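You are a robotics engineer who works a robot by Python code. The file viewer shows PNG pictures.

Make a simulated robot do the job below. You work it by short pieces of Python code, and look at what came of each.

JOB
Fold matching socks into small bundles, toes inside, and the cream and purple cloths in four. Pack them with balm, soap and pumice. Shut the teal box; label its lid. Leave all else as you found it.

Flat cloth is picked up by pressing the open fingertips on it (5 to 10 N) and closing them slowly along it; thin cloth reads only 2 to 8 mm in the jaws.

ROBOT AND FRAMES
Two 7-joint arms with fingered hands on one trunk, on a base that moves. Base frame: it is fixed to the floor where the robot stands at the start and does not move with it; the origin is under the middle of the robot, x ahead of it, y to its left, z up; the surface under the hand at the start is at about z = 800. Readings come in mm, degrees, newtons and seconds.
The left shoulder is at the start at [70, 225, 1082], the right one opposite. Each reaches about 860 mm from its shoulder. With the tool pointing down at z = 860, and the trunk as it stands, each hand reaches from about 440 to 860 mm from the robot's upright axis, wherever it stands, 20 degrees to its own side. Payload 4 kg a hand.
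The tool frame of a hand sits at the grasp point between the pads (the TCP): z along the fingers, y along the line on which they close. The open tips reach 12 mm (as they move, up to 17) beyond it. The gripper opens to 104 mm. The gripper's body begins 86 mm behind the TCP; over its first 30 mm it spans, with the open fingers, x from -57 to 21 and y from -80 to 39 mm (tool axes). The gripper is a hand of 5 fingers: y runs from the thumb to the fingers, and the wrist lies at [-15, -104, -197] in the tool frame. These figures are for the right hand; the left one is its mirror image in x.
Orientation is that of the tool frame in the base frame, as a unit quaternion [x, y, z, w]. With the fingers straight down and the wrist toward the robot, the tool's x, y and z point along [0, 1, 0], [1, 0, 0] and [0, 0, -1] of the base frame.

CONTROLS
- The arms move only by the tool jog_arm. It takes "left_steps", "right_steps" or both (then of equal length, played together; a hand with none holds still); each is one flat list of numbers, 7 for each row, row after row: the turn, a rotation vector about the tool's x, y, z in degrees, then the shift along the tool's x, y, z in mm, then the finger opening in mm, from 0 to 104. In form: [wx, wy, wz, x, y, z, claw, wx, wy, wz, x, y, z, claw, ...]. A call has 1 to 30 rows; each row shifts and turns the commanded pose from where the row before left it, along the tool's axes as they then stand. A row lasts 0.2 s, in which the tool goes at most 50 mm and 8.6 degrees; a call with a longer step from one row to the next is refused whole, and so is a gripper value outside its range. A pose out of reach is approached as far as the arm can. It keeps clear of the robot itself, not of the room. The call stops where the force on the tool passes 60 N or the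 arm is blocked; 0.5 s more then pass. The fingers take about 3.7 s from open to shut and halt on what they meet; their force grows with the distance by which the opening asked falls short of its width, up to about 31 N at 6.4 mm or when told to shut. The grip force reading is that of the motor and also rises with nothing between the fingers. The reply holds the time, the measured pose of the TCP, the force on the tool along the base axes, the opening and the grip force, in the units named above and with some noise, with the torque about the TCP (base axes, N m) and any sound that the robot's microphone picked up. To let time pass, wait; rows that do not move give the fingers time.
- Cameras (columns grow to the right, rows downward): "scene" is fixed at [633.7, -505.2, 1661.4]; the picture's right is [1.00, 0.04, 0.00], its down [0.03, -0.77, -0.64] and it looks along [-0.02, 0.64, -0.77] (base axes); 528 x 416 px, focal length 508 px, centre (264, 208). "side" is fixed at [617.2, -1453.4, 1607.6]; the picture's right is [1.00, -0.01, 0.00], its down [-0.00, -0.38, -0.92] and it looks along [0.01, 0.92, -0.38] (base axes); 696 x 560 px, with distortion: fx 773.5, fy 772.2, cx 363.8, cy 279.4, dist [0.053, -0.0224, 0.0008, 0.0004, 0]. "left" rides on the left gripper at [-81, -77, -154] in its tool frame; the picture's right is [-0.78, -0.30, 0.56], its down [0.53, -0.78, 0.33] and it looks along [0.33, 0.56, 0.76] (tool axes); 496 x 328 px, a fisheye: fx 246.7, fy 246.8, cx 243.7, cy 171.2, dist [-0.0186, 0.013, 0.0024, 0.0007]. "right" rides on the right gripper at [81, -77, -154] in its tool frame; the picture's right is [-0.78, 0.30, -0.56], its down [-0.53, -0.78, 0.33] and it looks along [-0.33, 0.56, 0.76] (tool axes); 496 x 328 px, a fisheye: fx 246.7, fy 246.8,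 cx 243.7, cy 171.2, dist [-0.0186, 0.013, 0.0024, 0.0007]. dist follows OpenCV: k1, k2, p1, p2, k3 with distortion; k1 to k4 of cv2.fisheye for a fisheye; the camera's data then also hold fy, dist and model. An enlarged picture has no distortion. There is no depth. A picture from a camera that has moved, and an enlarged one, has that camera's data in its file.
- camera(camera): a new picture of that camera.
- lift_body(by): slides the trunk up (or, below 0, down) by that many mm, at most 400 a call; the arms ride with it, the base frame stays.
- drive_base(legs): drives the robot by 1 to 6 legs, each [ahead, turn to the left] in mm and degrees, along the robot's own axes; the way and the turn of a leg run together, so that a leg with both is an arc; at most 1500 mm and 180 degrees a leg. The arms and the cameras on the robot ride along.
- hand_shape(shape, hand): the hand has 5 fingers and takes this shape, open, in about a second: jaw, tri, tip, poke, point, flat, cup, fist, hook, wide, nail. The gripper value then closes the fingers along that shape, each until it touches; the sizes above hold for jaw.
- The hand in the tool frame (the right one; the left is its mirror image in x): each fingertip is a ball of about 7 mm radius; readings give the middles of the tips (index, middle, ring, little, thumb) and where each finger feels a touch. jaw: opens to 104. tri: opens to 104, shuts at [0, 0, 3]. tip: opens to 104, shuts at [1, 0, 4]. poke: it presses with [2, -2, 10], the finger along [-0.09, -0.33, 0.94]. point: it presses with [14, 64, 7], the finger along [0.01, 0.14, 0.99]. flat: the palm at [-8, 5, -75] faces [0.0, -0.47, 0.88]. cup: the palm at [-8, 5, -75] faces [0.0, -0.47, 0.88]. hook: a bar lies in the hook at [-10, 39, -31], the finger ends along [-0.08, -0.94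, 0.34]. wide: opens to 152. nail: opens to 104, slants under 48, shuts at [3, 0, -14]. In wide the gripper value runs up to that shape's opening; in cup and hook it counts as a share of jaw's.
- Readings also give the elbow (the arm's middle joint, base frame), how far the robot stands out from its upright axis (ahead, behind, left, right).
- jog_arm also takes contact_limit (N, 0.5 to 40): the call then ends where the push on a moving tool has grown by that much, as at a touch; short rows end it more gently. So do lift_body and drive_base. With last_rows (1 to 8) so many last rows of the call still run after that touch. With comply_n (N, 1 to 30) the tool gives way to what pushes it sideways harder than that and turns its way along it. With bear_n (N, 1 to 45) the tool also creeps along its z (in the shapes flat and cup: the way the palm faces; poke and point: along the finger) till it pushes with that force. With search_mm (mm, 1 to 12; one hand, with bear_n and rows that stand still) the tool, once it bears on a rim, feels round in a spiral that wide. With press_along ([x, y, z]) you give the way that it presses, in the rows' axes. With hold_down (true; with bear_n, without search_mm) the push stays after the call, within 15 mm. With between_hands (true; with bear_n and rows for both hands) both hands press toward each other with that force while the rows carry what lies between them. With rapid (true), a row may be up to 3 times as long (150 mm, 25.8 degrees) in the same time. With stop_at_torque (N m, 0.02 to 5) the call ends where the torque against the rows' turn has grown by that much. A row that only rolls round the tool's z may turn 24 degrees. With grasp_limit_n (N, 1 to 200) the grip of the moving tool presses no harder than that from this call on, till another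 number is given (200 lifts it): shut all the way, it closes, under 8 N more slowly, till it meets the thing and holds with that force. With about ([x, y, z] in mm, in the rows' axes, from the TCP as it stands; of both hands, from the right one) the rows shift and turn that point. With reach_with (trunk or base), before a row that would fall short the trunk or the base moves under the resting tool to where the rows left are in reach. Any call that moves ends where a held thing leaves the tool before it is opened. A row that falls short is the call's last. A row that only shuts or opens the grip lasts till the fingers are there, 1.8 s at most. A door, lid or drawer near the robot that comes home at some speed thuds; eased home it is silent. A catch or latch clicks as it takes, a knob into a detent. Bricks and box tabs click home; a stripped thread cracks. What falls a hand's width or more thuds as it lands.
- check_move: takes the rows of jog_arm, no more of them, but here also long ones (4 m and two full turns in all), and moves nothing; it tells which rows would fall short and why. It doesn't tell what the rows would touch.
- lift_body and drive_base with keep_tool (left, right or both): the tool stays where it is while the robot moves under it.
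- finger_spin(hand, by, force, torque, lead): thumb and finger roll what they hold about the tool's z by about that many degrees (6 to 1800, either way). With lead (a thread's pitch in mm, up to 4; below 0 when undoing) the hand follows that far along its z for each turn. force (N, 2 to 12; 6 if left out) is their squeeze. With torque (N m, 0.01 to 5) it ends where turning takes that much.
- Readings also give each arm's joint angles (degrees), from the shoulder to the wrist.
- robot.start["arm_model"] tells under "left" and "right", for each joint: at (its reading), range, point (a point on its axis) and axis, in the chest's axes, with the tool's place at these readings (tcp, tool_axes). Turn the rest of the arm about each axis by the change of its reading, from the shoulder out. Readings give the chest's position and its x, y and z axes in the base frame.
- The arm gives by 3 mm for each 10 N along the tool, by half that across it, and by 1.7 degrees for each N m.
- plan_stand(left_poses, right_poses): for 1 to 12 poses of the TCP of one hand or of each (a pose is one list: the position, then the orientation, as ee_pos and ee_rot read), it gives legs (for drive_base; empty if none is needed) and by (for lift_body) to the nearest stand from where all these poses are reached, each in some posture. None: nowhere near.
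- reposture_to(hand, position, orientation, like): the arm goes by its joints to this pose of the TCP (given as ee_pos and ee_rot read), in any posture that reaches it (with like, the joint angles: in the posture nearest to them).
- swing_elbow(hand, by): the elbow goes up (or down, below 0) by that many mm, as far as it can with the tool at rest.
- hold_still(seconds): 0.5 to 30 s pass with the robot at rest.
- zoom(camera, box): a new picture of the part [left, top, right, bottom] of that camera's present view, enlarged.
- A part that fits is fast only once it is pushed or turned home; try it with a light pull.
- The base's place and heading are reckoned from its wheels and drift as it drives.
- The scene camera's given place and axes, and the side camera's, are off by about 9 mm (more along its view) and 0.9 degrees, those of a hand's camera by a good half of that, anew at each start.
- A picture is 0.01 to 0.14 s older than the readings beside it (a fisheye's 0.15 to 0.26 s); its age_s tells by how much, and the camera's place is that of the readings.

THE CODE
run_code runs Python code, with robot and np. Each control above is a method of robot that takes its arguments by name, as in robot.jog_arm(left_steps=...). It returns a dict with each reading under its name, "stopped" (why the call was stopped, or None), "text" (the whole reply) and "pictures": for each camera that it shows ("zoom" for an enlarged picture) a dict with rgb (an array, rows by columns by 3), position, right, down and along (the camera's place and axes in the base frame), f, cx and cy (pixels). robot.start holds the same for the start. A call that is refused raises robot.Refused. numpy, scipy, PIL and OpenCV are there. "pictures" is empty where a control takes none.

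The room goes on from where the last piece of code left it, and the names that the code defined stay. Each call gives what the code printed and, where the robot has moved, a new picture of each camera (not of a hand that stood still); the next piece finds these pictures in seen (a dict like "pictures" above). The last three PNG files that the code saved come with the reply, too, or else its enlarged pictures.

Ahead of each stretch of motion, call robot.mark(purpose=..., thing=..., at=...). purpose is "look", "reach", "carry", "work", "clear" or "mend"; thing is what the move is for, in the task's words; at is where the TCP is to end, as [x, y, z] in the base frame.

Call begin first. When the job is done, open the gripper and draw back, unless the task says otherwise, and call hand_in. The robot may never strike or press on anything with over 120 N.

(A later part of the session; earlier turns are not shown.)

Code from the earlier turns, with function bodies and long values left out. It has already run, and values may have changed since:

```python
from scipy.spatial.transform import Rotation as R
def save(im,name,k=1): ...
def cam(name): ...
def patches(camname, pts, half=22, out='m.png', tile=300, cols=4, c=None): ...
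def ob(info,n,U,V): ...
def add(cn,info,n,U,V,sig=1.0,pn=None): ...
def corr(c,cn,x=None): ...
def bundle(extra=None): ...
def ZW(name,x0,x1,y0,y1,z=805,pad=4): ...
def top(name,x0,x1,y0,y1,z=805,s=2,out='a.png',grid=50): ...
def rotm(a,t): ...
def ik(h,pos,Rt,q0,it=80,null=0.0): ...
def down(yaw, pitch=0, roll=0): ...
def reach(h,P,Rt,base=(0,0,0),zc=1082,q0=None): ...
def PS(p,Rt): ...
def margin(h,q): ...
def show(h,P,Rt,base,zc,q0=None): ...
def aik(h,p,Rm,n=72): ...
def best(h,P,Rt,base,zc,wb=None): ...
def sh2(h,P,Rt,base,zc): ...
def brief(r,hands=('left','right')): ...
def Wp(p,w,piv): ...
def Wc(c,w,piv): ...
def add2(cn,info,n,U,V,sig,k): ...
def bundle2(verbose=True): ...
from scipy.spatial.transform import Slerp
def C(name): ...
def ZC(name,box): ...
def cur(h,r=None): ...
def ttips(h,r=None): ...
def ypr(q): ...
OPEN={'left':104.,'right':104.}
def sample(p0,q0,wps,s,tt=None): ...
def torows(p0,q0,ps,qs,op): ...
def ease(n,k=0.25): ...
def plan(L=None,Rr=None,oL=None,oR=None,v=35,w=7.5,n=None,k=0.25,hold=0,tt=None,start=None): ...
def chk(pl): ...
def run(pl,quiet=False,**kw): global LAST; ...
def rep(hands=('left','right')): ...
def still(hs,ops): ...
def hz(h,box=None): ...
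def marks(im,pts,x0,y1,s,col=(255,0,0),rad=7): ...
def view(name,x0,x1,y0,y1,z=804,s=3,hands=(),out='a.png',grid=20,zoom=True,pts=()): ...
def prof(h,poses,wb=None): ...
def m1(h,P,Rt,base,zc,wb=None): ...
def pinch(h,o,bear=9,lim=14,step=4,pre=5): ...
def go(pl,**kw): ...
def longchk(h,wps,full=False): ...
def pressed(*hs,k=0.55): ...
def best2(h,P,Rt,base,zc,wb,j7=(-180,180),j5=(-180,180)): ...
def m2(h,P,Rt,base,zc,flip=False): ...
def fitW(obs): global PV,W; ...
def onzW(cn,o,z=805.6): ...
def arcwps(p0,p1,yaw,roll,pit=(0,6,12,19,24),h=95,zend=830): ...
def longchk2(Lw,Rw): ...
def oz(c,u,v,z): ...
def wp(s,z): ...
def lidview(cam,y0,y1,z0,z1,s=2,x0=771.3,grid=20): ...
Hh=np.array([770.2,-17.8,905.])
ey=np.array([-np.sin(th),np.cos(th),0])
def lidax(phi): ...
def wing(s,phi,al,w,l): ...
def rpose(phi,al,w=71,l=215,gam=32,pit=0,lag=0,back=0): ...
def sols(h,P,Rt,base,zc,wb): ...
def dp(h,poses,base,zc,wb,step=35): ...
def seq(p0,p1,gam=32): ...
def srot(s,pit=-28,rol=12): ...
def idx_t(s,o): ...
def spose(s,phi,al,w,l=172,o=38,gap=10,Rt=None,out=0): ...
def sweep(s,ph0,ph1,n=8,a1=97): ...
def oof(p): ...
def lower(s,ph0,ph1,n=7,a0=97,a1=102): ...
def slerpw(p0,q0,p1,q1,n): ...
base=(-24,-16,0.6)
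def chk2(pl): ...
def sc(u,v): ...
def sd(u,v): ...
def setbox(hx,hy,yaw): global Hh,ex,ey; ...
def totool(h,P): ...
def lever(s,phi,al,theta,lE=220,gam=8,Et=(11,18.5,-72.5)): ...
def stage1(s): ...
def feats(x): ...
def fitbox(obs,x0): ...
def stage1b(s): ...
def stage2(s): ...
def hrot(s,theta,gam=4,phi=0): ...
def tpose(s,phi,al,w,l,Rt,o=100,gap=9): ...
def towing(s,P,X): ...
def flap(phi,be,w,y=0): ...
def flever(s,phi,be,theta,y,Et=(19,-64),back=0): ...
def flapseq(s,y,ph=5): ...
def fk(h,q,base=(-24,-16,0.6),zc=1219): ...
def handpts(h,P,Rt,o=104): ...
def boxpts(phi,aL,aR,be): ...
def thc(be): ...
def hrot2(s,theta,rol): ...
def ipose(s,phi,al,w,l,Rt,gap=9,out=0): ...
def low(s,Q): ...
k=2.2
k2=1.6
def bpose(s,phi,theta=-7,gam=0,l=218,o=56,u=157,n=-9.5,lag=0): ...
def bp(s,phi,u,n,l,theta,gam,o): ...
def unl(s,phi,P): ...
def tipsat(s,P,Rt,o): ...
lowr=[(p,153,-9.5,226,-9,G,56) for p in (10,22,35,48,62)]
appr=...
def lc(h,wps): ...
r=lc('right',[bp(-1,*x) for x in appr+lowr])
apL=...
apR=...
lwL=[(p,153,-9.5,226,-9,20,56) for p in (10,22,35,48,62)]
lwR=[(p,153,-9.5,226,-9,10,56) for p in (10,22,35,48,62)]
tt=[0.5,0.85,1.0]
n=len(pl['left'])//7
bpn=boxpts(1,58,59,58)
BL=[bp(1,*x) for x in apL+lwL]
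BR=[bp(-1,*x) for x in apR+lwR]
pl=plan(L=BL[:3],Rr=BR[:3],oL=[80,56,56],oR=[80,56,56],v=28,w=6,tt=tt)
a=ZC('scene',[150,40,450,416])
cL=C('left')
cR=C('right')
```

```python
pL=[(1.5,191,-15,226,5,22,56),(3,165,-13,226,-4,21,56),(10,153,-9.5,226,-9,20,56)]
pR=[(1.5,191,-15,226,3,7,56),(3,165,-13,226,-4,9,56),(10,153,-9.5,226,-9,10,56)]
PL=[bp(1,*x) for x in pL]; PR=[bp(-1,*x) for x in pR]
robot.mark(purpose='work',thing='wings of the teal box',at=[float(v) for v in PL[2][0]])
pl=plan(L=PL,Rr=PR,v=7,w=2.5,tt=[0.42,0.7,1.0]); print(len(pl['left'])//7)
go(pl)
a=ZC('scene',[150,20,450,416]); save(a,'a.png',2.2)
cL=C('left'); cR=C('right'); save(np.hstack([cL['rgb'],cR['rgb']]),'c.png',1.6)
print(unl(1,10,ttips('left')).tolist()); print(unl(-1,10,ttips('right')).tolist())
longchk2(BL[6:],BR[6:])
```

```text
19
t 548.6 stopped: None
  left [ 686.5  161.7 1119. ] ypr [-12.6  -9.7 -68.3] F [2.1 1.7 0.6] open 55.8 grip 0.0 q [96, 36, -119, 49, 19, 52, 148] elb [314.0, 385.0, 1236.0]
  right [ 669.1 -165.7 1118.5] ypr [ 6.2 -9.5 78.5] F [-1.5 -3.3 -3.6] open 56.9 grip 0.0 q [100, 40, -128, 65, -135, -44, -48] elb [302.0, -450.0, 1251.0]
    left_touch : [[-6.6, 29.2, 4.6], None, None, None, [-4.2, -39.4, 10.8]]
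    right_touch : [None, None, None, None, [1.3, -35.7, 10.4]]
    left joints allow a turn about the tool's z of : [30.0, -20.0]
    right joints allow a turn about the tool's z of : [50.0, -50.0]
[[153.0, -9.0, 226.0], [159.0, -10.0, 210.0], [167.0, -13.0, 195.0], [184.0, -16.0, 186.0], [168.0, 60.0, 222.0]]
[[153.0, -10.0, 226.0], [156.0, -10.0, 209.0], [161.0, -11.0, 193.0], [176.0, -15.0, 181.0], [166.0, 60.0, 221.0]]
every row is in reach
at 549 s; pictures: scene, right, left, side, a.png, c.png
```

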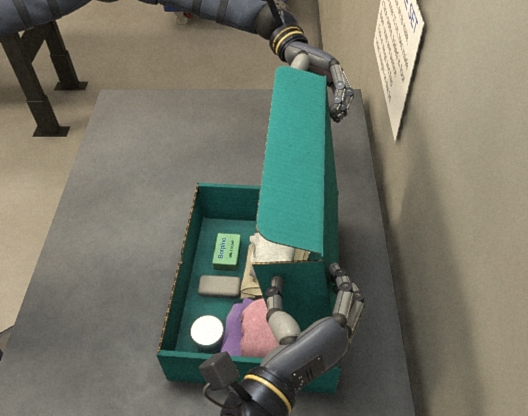

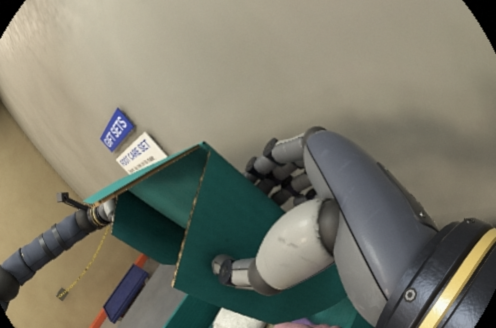

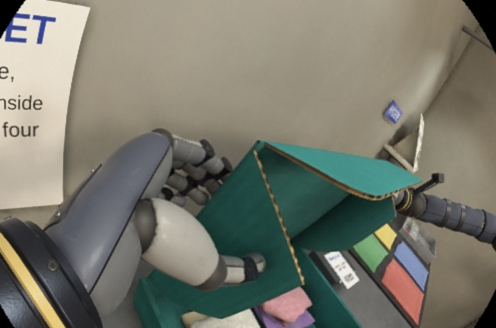

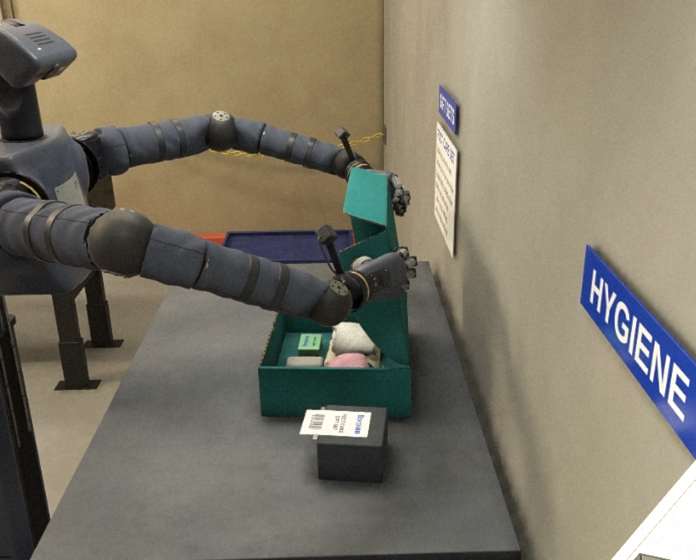

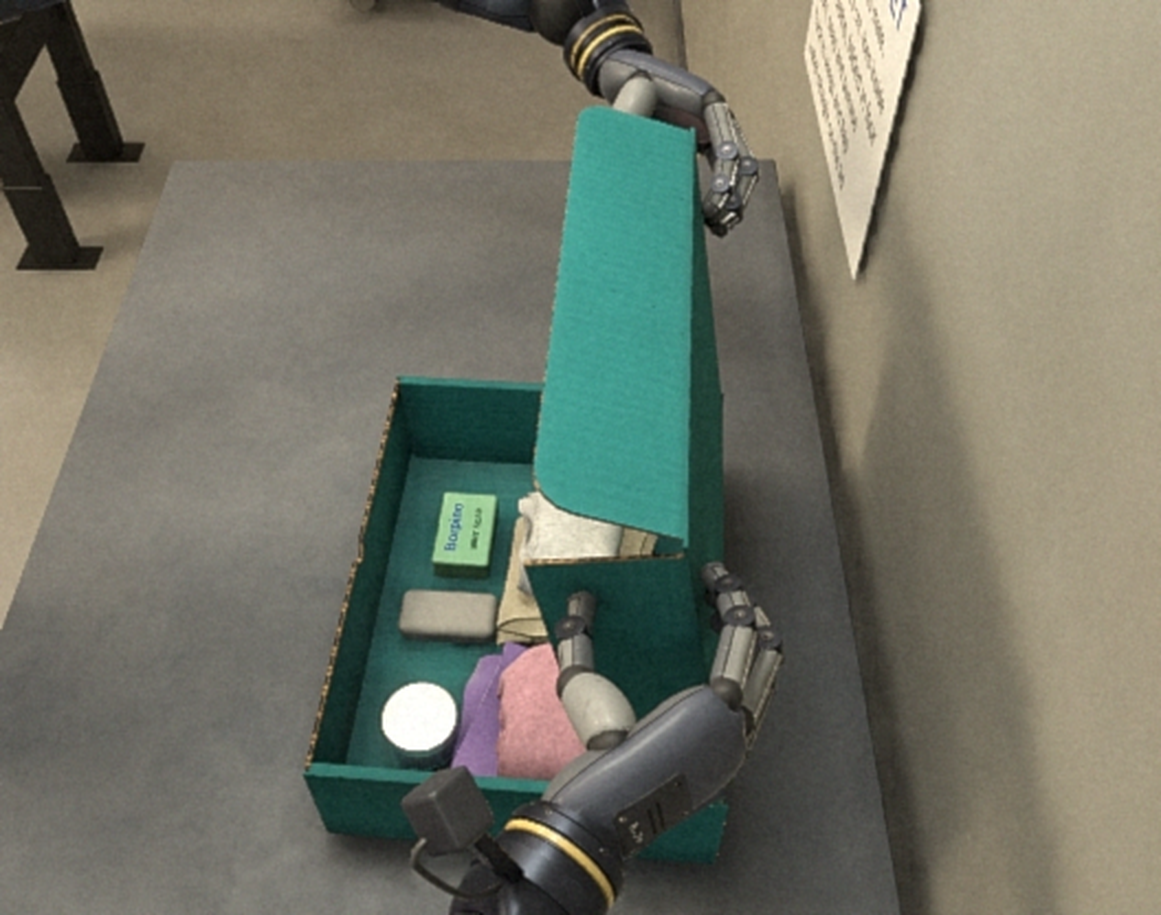

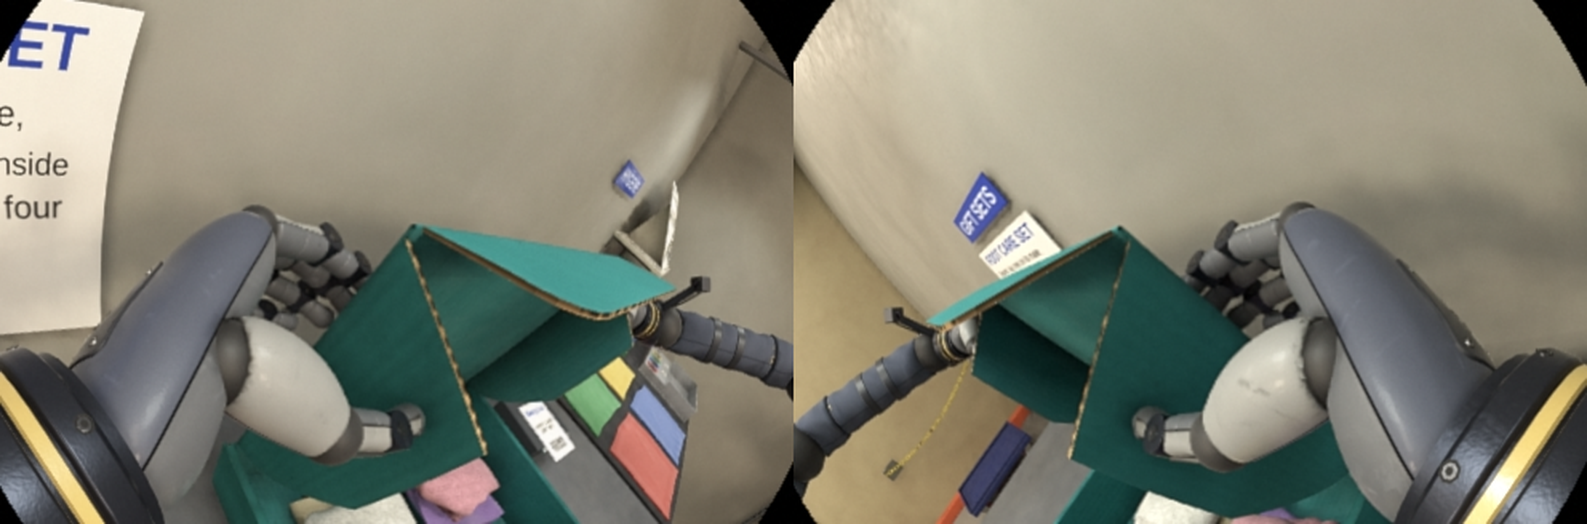

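```python
qL=[(22,153,-9.5,226,-9,20,56),(35,153,-9.5,226,-9,20,56),(46,153,-9.5,226,-9,20,56),(54,153,-9.5,226,-12,20,56)]
qR=[(22,153,-7.5,226,-9,10,56),(35,153,-7.5,226,-9,10,56),(46,153,-7.5,226,-10,10,56),(54,153,-7.5,226,-13,10,56)]
PL=[bp(1,*x) for x in qL]; PR=[bp(-1,*x) for x in qR]
robot.mark(purpose='work',thing='lid of the teal box',at=[float(v) for v in PL[-1][0]])
pl=plan(L=PL,Rr=PR,v=11,w=3,tt=[12/44,25/44,36/44,1.0]); print(len(pl['left'])//7)
go(pl)
a=ZC('scene',[130,80,430,416]); save(a,'a.png',2.2)
s_=ZC('side',[220,200,460,430]); save(s_,'b.png',1.6)
cL=C('left'); cR=C('right'); save(np.hstack([cL['rgb'],cR['rgb']]),'c.png',1.6)
print(unl(1,54,ttips('left')).tolist()); print(unl(-1,54,ttips('right')).tolist())
```

```text
20
t 553.1 stopped: None
  left [ 555.   169.4 1016.3] ypr [-23.  -52.2 -54.1] F [0.3 1.6 4.5] open 43.2 grip 0.6 q [64, 56, -92, 77, 27, 54, 78] elb [219.0, 464.0, 1132.0]
  right [ 537.2 -160.8 1013.7] ypr [ 18.7 -52.5  62.2] F [-4.  -0.8 -2.4] open 56.5 grip 0.1 q [74, 53, -111, 82, -134, -58, -114] elb [246.0, -501.0, 1156.0]
    left_touch : [[-6.2, 22.8, 6.3], [9.5, 22.1, 4.6], [26.6, 19.9, 2.3], None, [-3.2, -31.5, 10.7]]
    right_touch : [None, None, None, None, [1.6, -35.0, 10.2]]
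    left joints allow a turn about the tool's z of : [280.0, -80.0]
    right joints allow a turn about the tool's z of : [80.0, -90.0]
[[154.0, -4.0, 226.0], [159.0, -3.0, 211.0], [168.0, -3.0, 196.0], [185.0, -6.0, 186.0], [169.0, 55.0, 222.0]]
[[153.0, -7.0, 226.0], [156.0, -7.0, 210.0], [161.0, -9.0, 194.0], [176.0, -14.0, 182.0], [171.0, 62.0, 220.0]]
at 553 s; pictures: scene, right, left, side, a.png, b.png, c.png
```

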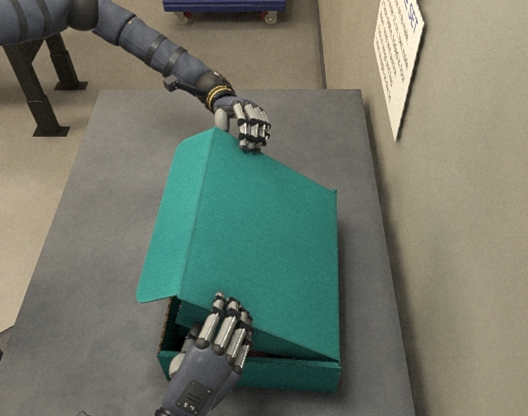

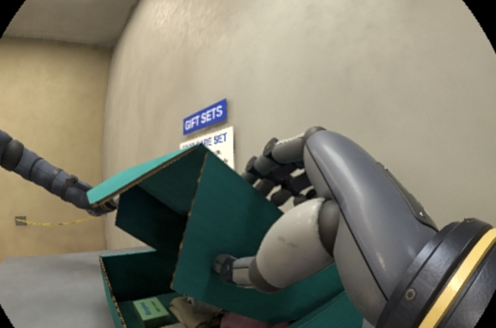

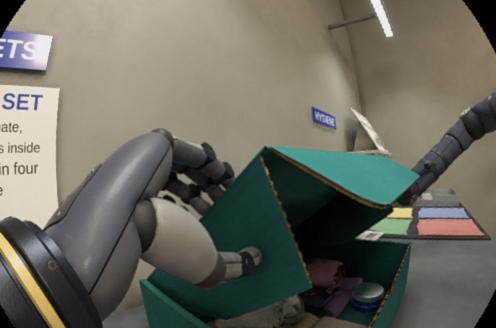

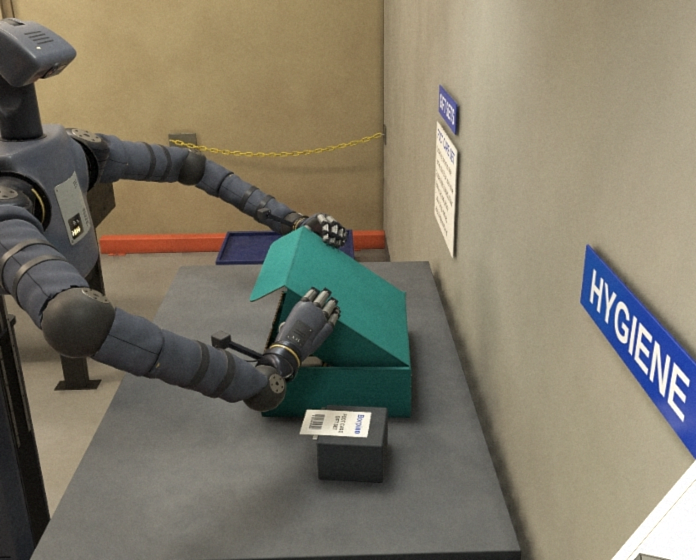

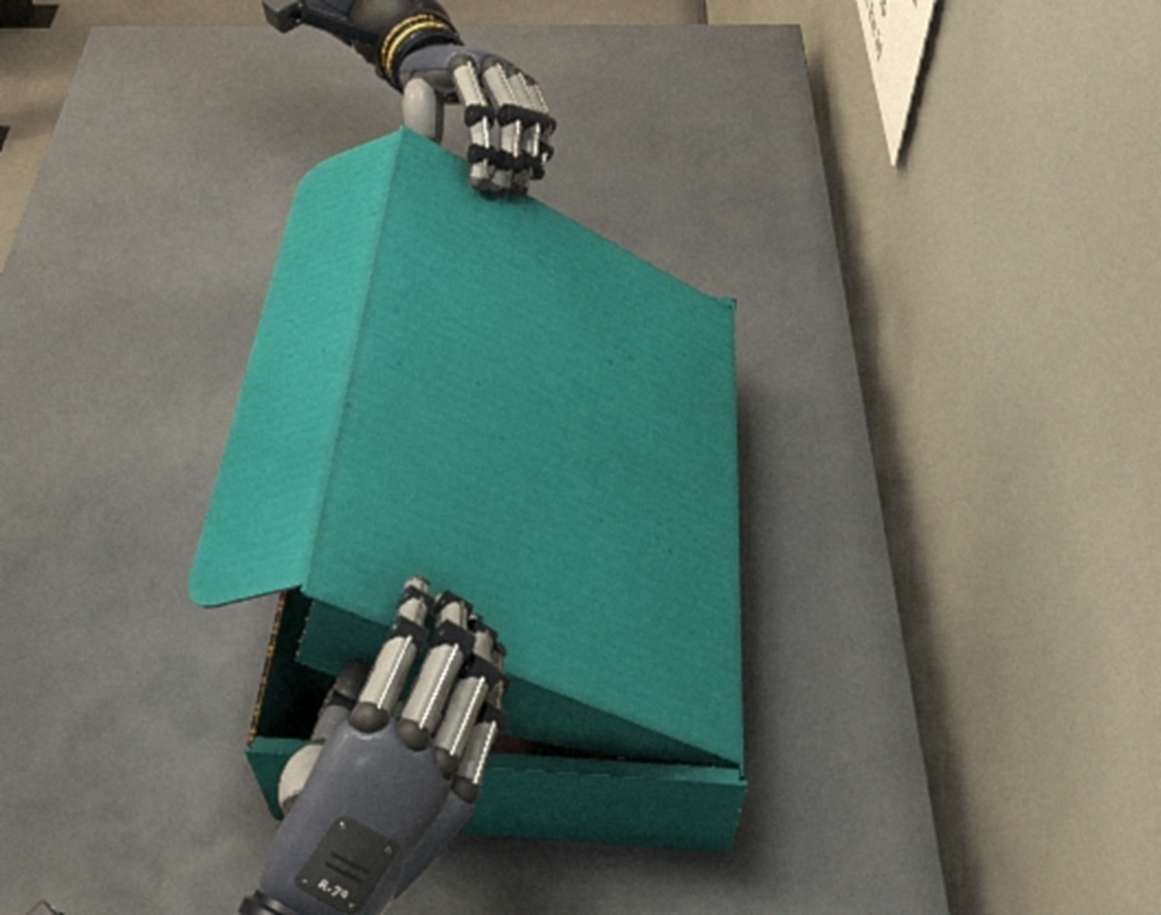

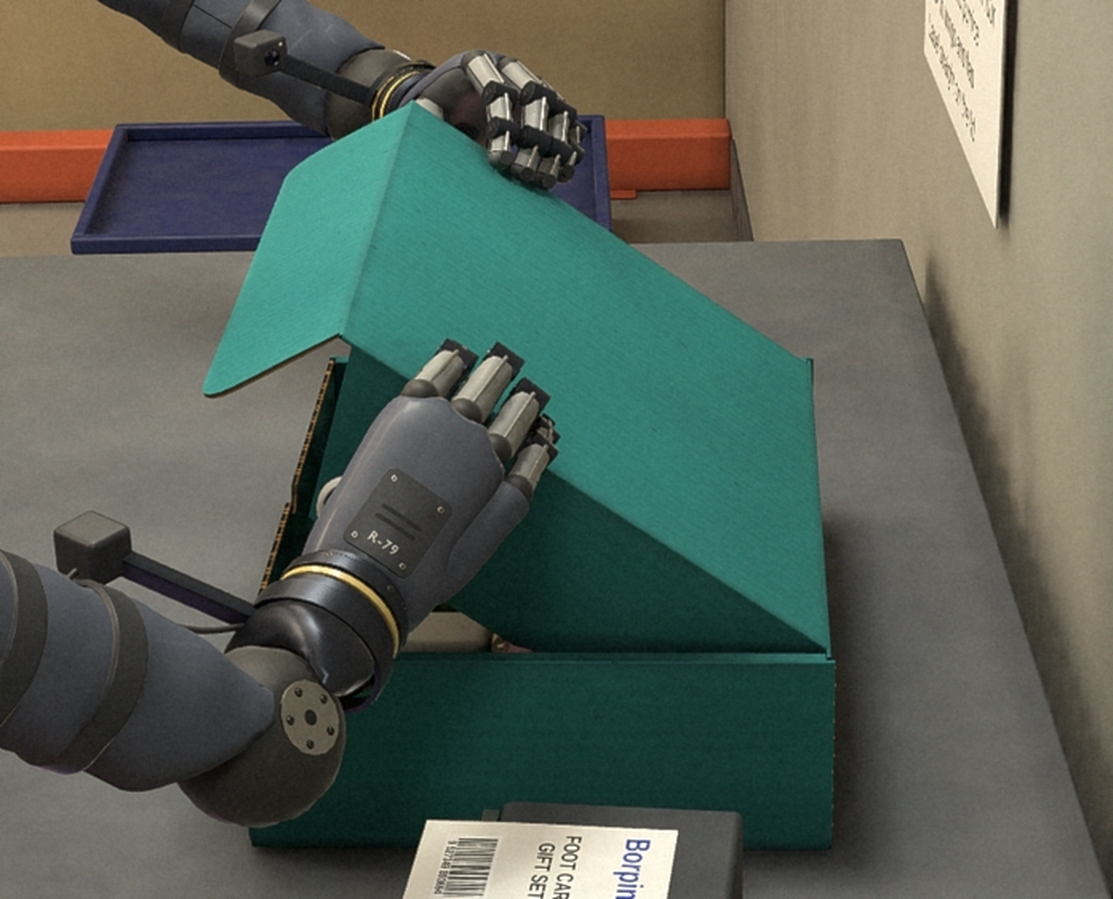

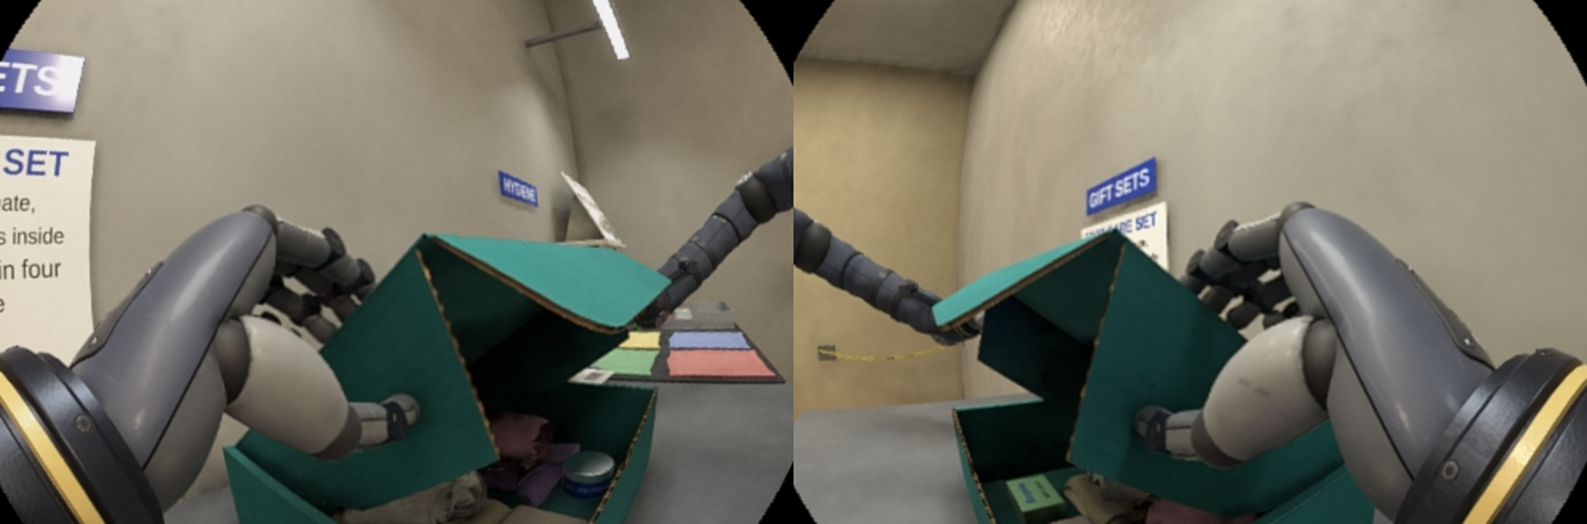

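```python
obs=[(a,248/k,751/k,'frt'),(a,729/k,851/k,'brb'),(a,746/k,783/k,'hR'),(a,302/k,591/k,'cR'),(a,403/k,126/k,'cL'),(a,190/k,577/k,'fR'),(a,298/k,186/k,'fL'),
(s_,250/k2,846/k2,'frb'),(s_,833/k2,849/k2,'brb'),(s_,834/k2,660/k2,'hR'),(s_,342/k2,336/k2,'cR'),(s_,414/k2,101/k2,'cL'),(s_,205/k2,384/k2,'fR'),(s_,284/k2,181/k2,'fL'),
(cL,497/1.6,459/1.6,'Lt'),(cL,425/1.6,236/1.6,'cL'),(cR,(1071-793.6)/1.6,461/1.6,'Rt'),(cR,(1116-793.6)/1.6,231/1.6,'cR'),(cL,657/1.6,390/1.6,'frt'),(cR,(952-793.6)/1.6,408/1.6,'flt')]
X=fitbox(obs,np.array([739.5,-5,-3.2,55,100,100,58,0,0.]))
setbox(739.9,-6,-3.1)
def fpose(phi,be,w=58,d=45,y=0,back=0,gapT=8.5,gapF=8.5):
    eL,eN=lidax(phi); E,ef,no=flap(phi,be,w,y); Tc=E+no*gapT; Fc=Hh+(280-d)*eL-gapF*eN+y*ey
    v=Fc-Tc; L_=np.linalg.norm(v); yy=v/L_; z=np.cross(ey,yy); z=z if z@eN>0 else -z
    Rt=R.from_matrix(np.c_[np.cross(yy,z),yy,z]); o=L_-15
    return Tc-Rt.apply([0,-o/2-8,2.5])-z*back,Rt,o
for ph,be in ((66,58),(66,80),(67,105),(75,104),(77,102)):
    P_,Q_,o_=fpose(ph,be); print(ph,be,P_.round(0),ypr(Q_),round(o_,1),[ (wb,len(sols('left',P_,Q_,base,1219,wb))) for wb in (0,1)])
```

```text
[739.4  -2.5  -2.7  54.7 102.  100.3  61.5   0.6   0.3] res [1.6 0.6 1.4 1.  2.  1.5 1.  1.7 2.5 0.5 0.7 1.3 1.2 6.  1.1 2.2 1.  2.2 0.9 0.2]
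66 58 [ 480.    8. 1003.] [-3.1 -8.7  0. ] 83.5 [(0, 31), (1, 22)]
66 80 [487.   8. 994.] [ -3.1 -21.3  -0. ] 75.2 [(0, 29), (1, 17)]
67 105 [496.   7. 984.] [ -3.1 -37.2  -0. ] 61.9 [(0, 27), (1, 15)]
75 104 [486.   8. 949.] [ -3.1 -44.6   0. ] 62.5 [(0, 24), (1, 15)]
77 102 [484.   8. 940.] [ -3.1 -45.4   0. ] 63.7 [(0, 24), (1, 16)]
at 553 s; pictures: none, as the robot has not moved
```

```python
F0=fpose(66,61,back=22)
A1=bp(1,60,153,-11,226,-19,20,62); A2=bp(1,62,160,-40,240,-32,35,80)
Qm=Slerp([0,1],R.concatenate([A2[1],F0[1]]))(0.55)
eL,eN=lidax(66); A3=(Hh+345*eL+170*ey+2*eN-Qm.apply([0,-52,2]),Qm)
LW=[A1,A2,A3,F0[:2]]
RW=[bp(-1,60,153,-7.5,226,-19,10,56),bp(-1,64,153,-7.5,226,-23,10,56),bp(-1,66,153,-7.5,226,-25,10,56),bp(-1,66,153,-7.5,226,-25,10,56)]
tt=[0.17,0.36,0.66,1.0]; oL=[62,80,88,88]
print([w[0].round(0).tolist() for w in LW]); print(handpts('right',*RW[-1],o=56).round(0).tolist())
pl=plan(L=LW,Rr=RW,oL=oL,oR=56,v=25,w=6,tt=tt); n=len(pl['left'])//7; print(n,chk2(pl))
ss=np.linspace(0,1,25); ps,qs,t=sample(*cur('left'),LW,ss,tt)
for i,u_ in enumerate(ss):
    ph=np.interp(u_,[0]+tt,[55,60,64,66,66]); bpn=boxpts(ph,90,90,61); H_=handpts('left',ps[i],qs[i],o=np.interp(u_,[0]+tt,[50]+oL))
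    D=np.linalg.norm(H_[:,None]-bpn[None],axis=2).min(1); print(i,round(ph),D.round(0)[[0,1,2,3,8]],unl(1,ph,H_[[0,3]]).tolist())
FF=[fpose(66,61),fpose(66,80),fpose(67,105),fpose(77,103)]
longchk('left',LW+[f[:2] for f in FF])
```

```text
[[546.0, 175.0, 996.0], [543.0, 195.0, 1019.0], [475.0, 161.0, 1068.0], [477.0, 8.0, 1024.0]]
[[528.0, -148.0, 1004.0], [560.0, -158.0, 995.0], [572.0, -179.0, 996.0], [506.0, -179.0, 944.0], [534.0, -175.0, 1035.0], [576.0, -194.0, 1024.0], [517.0, -225.0, 1031.0], [569.0, -236.0, 1007.0], [500.0, -238.0, 964.0], [410.0, -318.0, 1007.0], [486.0, -387.0, 972.0]]
26 every row is in reach left 
0 55 [12. 14. 26.  3. 60.] [[154.0, -10.0, 227.0], [170.0, 53.0, 223.0]]
1 56 [ 8. 12. 24.  6. 61.] [[153.0, -7.0, 225.0], [172.0, 58.0, 221.0]]
2 57 [ 7. 11. 24.  8. 63.] [[153.0, -6.0, 224.0], [174.0, 61.0, 220.0]]
3 59 [ 8. 13. 26.  9. 65.] [[153.0, -7.0, 225.0], [178.0, 62.0, 220.0]]
4 60 [12. 17. 29. 13. 69.] [[153.0, -11.0, 226.0], [181.0, 61.0, 221.0]]
5 61 [17. 23. 36. 18. 72.] [[154.0, -16.0, 228.0], [187.0, 58.0, 223.0]]
6 62 [25. 32. 47. 26. 77.] [[157.0, -24.0, 231.0], [195.0, 52.0, 226.0]]
7 63 [34. 43. 59. 34. 83.] [[160.0, -33.0, 234.0], [204.0, 44.0, 230.0]]
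8 63 [43. 54. 70. 42. 86.] [[161.0, -43.0, 237.0], [211.0, 35.0, 234.0]]
9 64 [51. 63. 79. 45. 85.] [[160.0, -51.0, 239.0], [214.0, 28.0, 240.0]]
10 64 [57. 67. 83. 43. 81.] [[158.0, -56.0, 244.0], [212.0, 23.0, 253.0]]
11 65 [61. 70. 86. 39. 79.] [[155.0, -61.0, 253.0], [208.0, 19.0, 271.0]]
12 65 [65. 73. 87. 37. 83.] [[150.0, -65.0, 264.0], [202.0, 15.0, 290.0]]
13 65 [69. 75. 89. 37. 91.] [[145.0, -68.0, 275.0], [195.0, 11.0, 310.0]]
14 65 [ 71.  77.  89.  43. 101.] [[139.0, -71.0, 284.0], [187.0, 8.0, 327.0]]
15 66 [ 73.  78.  90.  52. 110.] [[134.0, -73.0, 289.0], [178.0, 4.0, 340.0]]
16 66 [ 74.  78.  90.  56. 113.] [[128.0, -73.0, 287.0], [168.0, 2.0, 345.0]]
17 66 [ 72.  76.  88.  58. 114.] [[120.0, -72.0, 284.0], [157.0, 1.0, 347.0]]
18 66 [ 70.  73.  85.  58. 114.] [[109.0, -70.0, 280.0], [142.0, 2.0, 347.0]]
19 66 [ 66.  69.  82.  57. 113.] [[95.0, -66.0, 276.0], [124.0, 3.0, 347.0]]
20 66 [ 61.  64.  77.  55. 110.] [[78.0, -61.0, 271.0], [103.0, 6.0, 346.0]]
21 66 [ 55.  58.  71.  51. 106.] [[60.0, -55.0, 266.0], [80.0, 10.0, 343.0]]
22 66 [ 48.  51.  64.  46. 100.] [[39.0, -47.0, 260.0], [55.0, 15.0, 340.0]]
23 66 [39. 41. 55. 39. 92.] [[17.0, -38.0, 253.0], [28.0, 22.0, 336.0]]
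24 66 [28. 32. 46. 31. 82.] [[-6.0, -28.0, 245.0], [-0.0, 30.0, 330.0]]
left every row is in reach
at 553 s; pictures: scene, side
```

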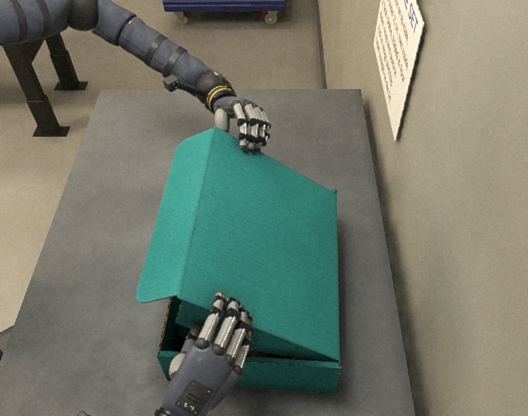

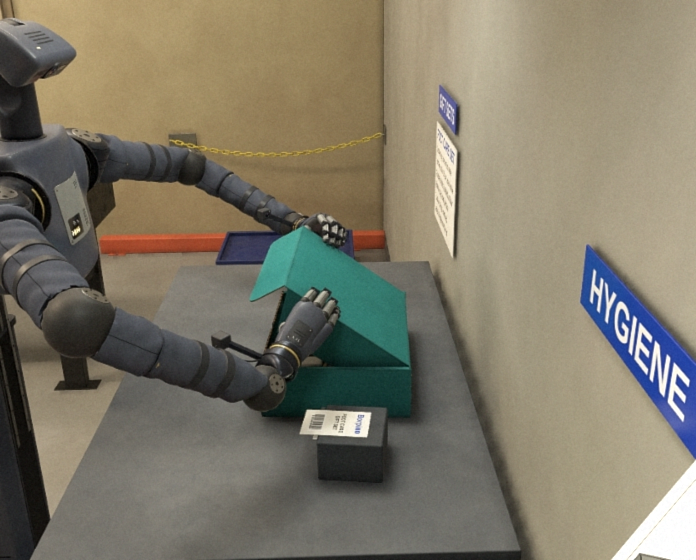

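```python
LW=[bp(1,60,153,-10,226,-15,20,60),bp(1,65,153,-12,226,-24,20,64)]
RW=[bp(-1,60,148,-7.5,226,-19,10,56),bp(-1,66,146,-7.5,226,-32,10,60)]
robot.mark(purpose='work',thing='lid of the teal box',at=[float(v) for v in RW[-1][0]])
pl=plan(L=LW,Rr=RW,oL=[60,64],oR=[56,60],v=8,w=3,tt=[0.45,1.0]); print(len(pl['left'])//7)
go(pl)
a=ZC('scene',[130,80,430,416]); save(a,'a.png',2.2)
s_=ZC('side',[220,200,460,430]); save(s_,'b.png',1.6)
cL=C('left'); cR=C('right'); save(np.hstack([cL['rgb'],cR['rgb']]),'c.png',1.6)
print(unl(1,66,ttips('left')).tolist()); print(unl(-1,66,ttips('right')).tolist())
```

```text
11
t 555.6 stopped: None
  left [540.2 177.6 979. ] ypr [-49.  -55.8 -29.2] F [1.4 0.  1.6] open 64.4 grip 0.0 q [64, 54, -93, 72, 17, 61, 70] elb [226.0, 458.0, 1129.0]
  right [ 521.  -163.   975.3] ypr [ 53.3 -50.8  30.7] F [-2.5 -0.8 -0.5] open 61.9 grip 0.1 q [80, 51, -117, 78, -151, -59, -115] elb [259.0, -494.0, 1174.0]
    right_touch : [[6.1, 32.8, 7.0], [-9.9, 32.1, 6.4], None, None, None]
    left joints allow a turn about the tool's z of : [280.0, -100.0]
    right joints allow a turn about the tool's z of : [360.0, -80.0]
[[151.0, -16.0, 224.0], [157.0, -18.0, 208.0], [165.0, -21.0, 194.0], [179.0, -30.0, 184.0], [186.0, 56.0, 222.0]]
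[[145.0, -8.0, 226.0], [147.0, -9.0, 208.0], [153.0, -12.0, 194.0], [164.0, -23.0, 181.0], [185.0, 55.0, 220.0]]
at 556 s; pictures: scene, right, left, side, a.png, b.png, c.png
```

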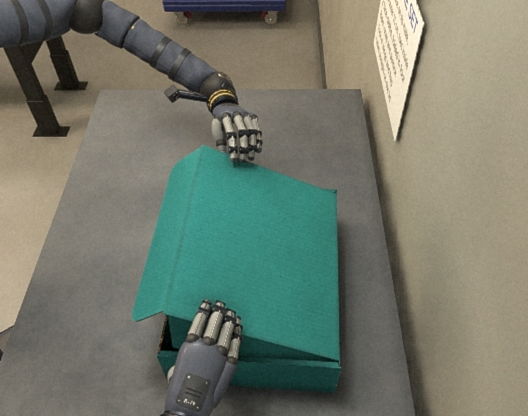

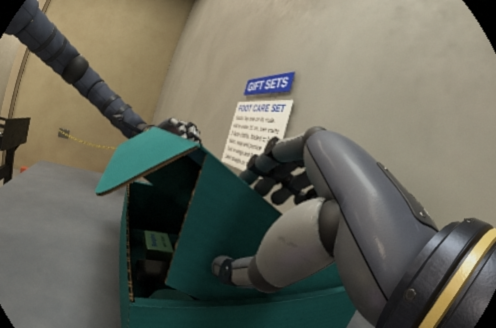

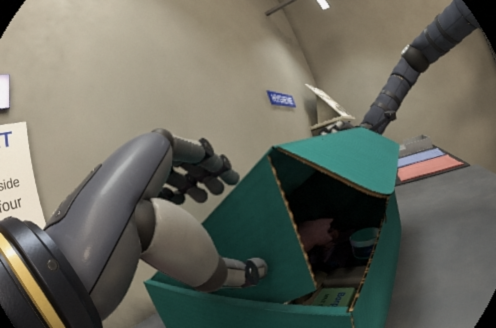

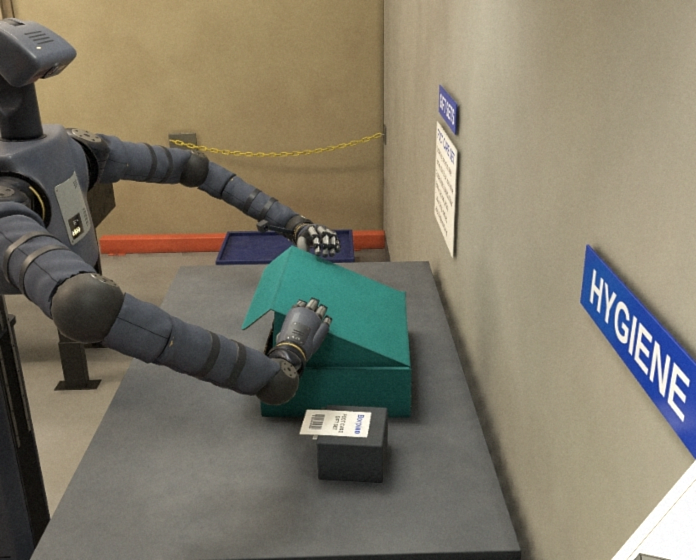

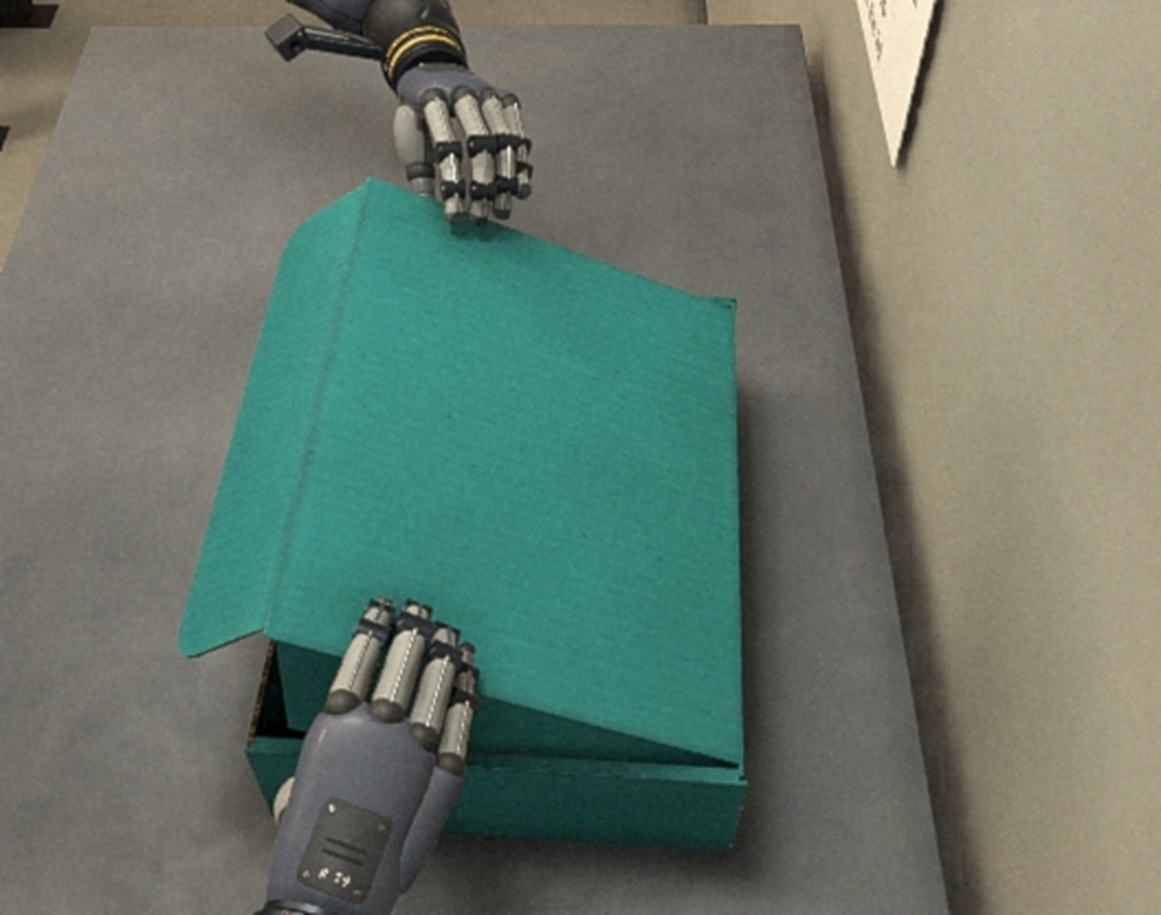

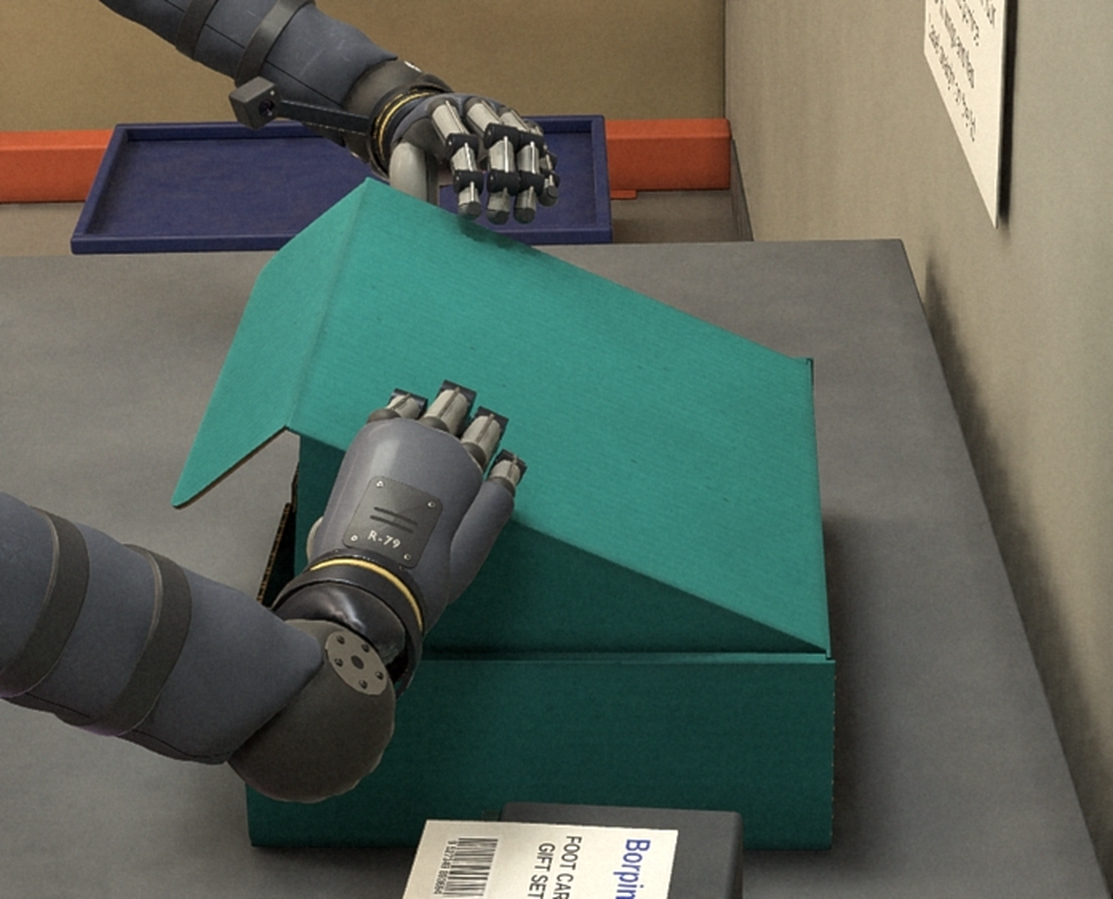

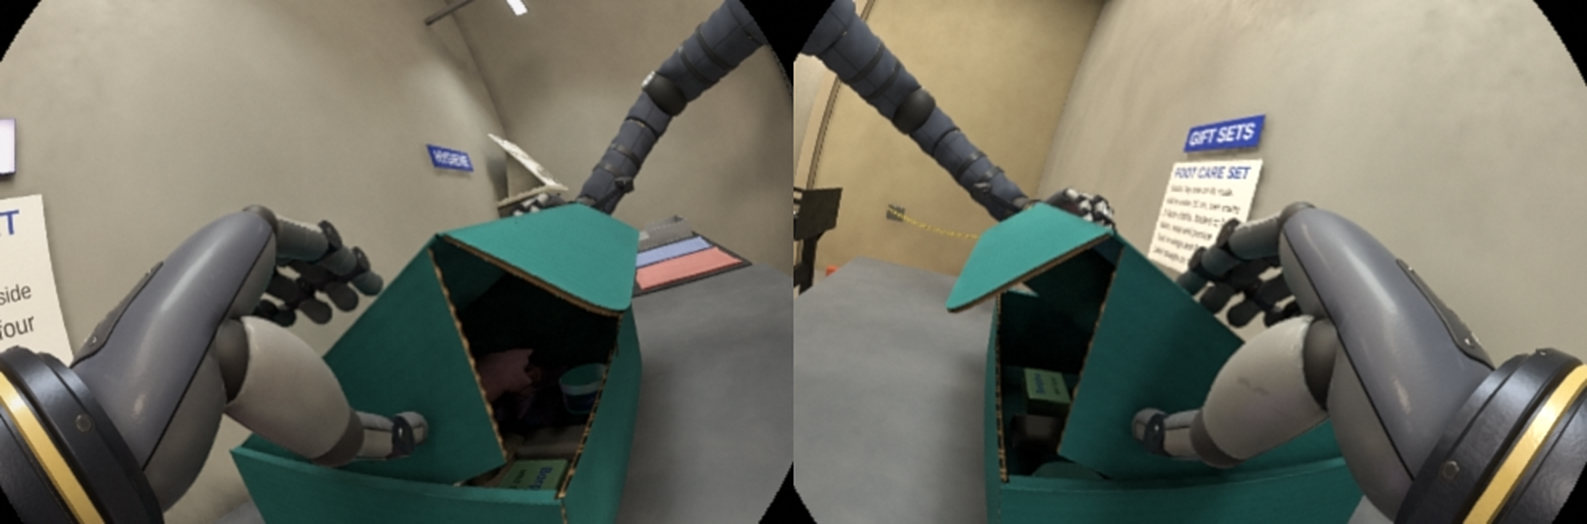

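```python
F0=fpose(66,61,back=20)
A2=bp(1,65,158,-45,245,-38,40,80)
Qm=Slerp([0,1],R.concatenate([A2[1],F0[1]]))(0.55)
eL,eN=lidax(66); A3=(Hh+338*eL+150*ey+8*eN-Qm.apply([0,-52,2]),Qm)
LW=[A2,A3,F0[:2]]; oL=[78,84,84]; tt=[0.27,0.62,1.0]
ss=np.linspace(0,1,21); ps,qs,t=sample(*cur('left'),LW,ss,tt); bpn=boxpts(66,89,89,61)
print([int(np.linalg.norm(handpts('left',ps[i],qs[i],o=np.interp(u_,[0]+tt,[64]+oL))[:,None]-bpn[None],axis=2).min()) for i,u_ in enumerate(ss)])
robot.mark(purpose='reach',thing='flap of the teal box',at=[float(v) for v in F0[0]])
pl=plan(L=LW,oL=oL,v=28,w=7,tt=tt); print(len(pl['left'])//7)
go(pl); rep(['right'])
a=ZC('scene',[130,80,430,416]); save(a,'a.png',2.2)
s_=ZC('side',[220,200,460,430]); save(s_,'b.png',1.6)
cL=C('left'); cR=C('right'); save(np.hstack([cL['rgb'],cR['rgb']]),'c.png',1.6)
print(unl(1,66,ttips('left')).tolist()); print(unl(-1,66,ttips('right')).tolist())
```

```text
[16, 24, 30, 36, 42, 47, 49, 44, 37, 31, 30, 36, 45, 48, 48, 48, 47, 44, 40, 34, 25]
19
t 559.9 stopped: None
  left [ 476.8    8.2 1021.7] ypr [ -3.5 -11.    0.1] F [0.5 1.7 0. ] open 84.2 grip 0.0 q [112, 21, -117, 122, 48, -73, 110] elb [333.0, 302.0, 1330.0]
    right_touch : [[6.8, 31.4, 6.3], None, None, None, None]
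    left joints allow a turn about the tool's z of : [60.0, -90.0]
t 559.9 stopped: None
  right [ 521.1 -163.1  975.1] ypr [ 53.1 -50.8  30.9] F [-2.8 -1.4 -2.5] open 59.0 grip 0.0 q [82, 51, -119, 78, -150, -59, -115] elb [260.0, -494.0, 1176.0]
    right_touch : [[6.8, 31.4, 6.3], None, None, None, None]
    left joints allow a turn about the tool's z of : [60.0, -90.0]
[[-7.0, -23.0, 247.0], [11.0, -25.0, 246.0], [28.0, -27.0, 247.0], [41.0, -39.0, 257.0], [0.0, 32.0, 327.0]]
[[145.0, -8.0, 225.0], [147.0, -9.0, 208.0], [153.0, -12.0, 193.0], [164.0, -23.0, 180.0], [185.0, 55.0, 220.0]]
at 560 s; pictures: scene, left, side, a.png, b.png, c.png
```

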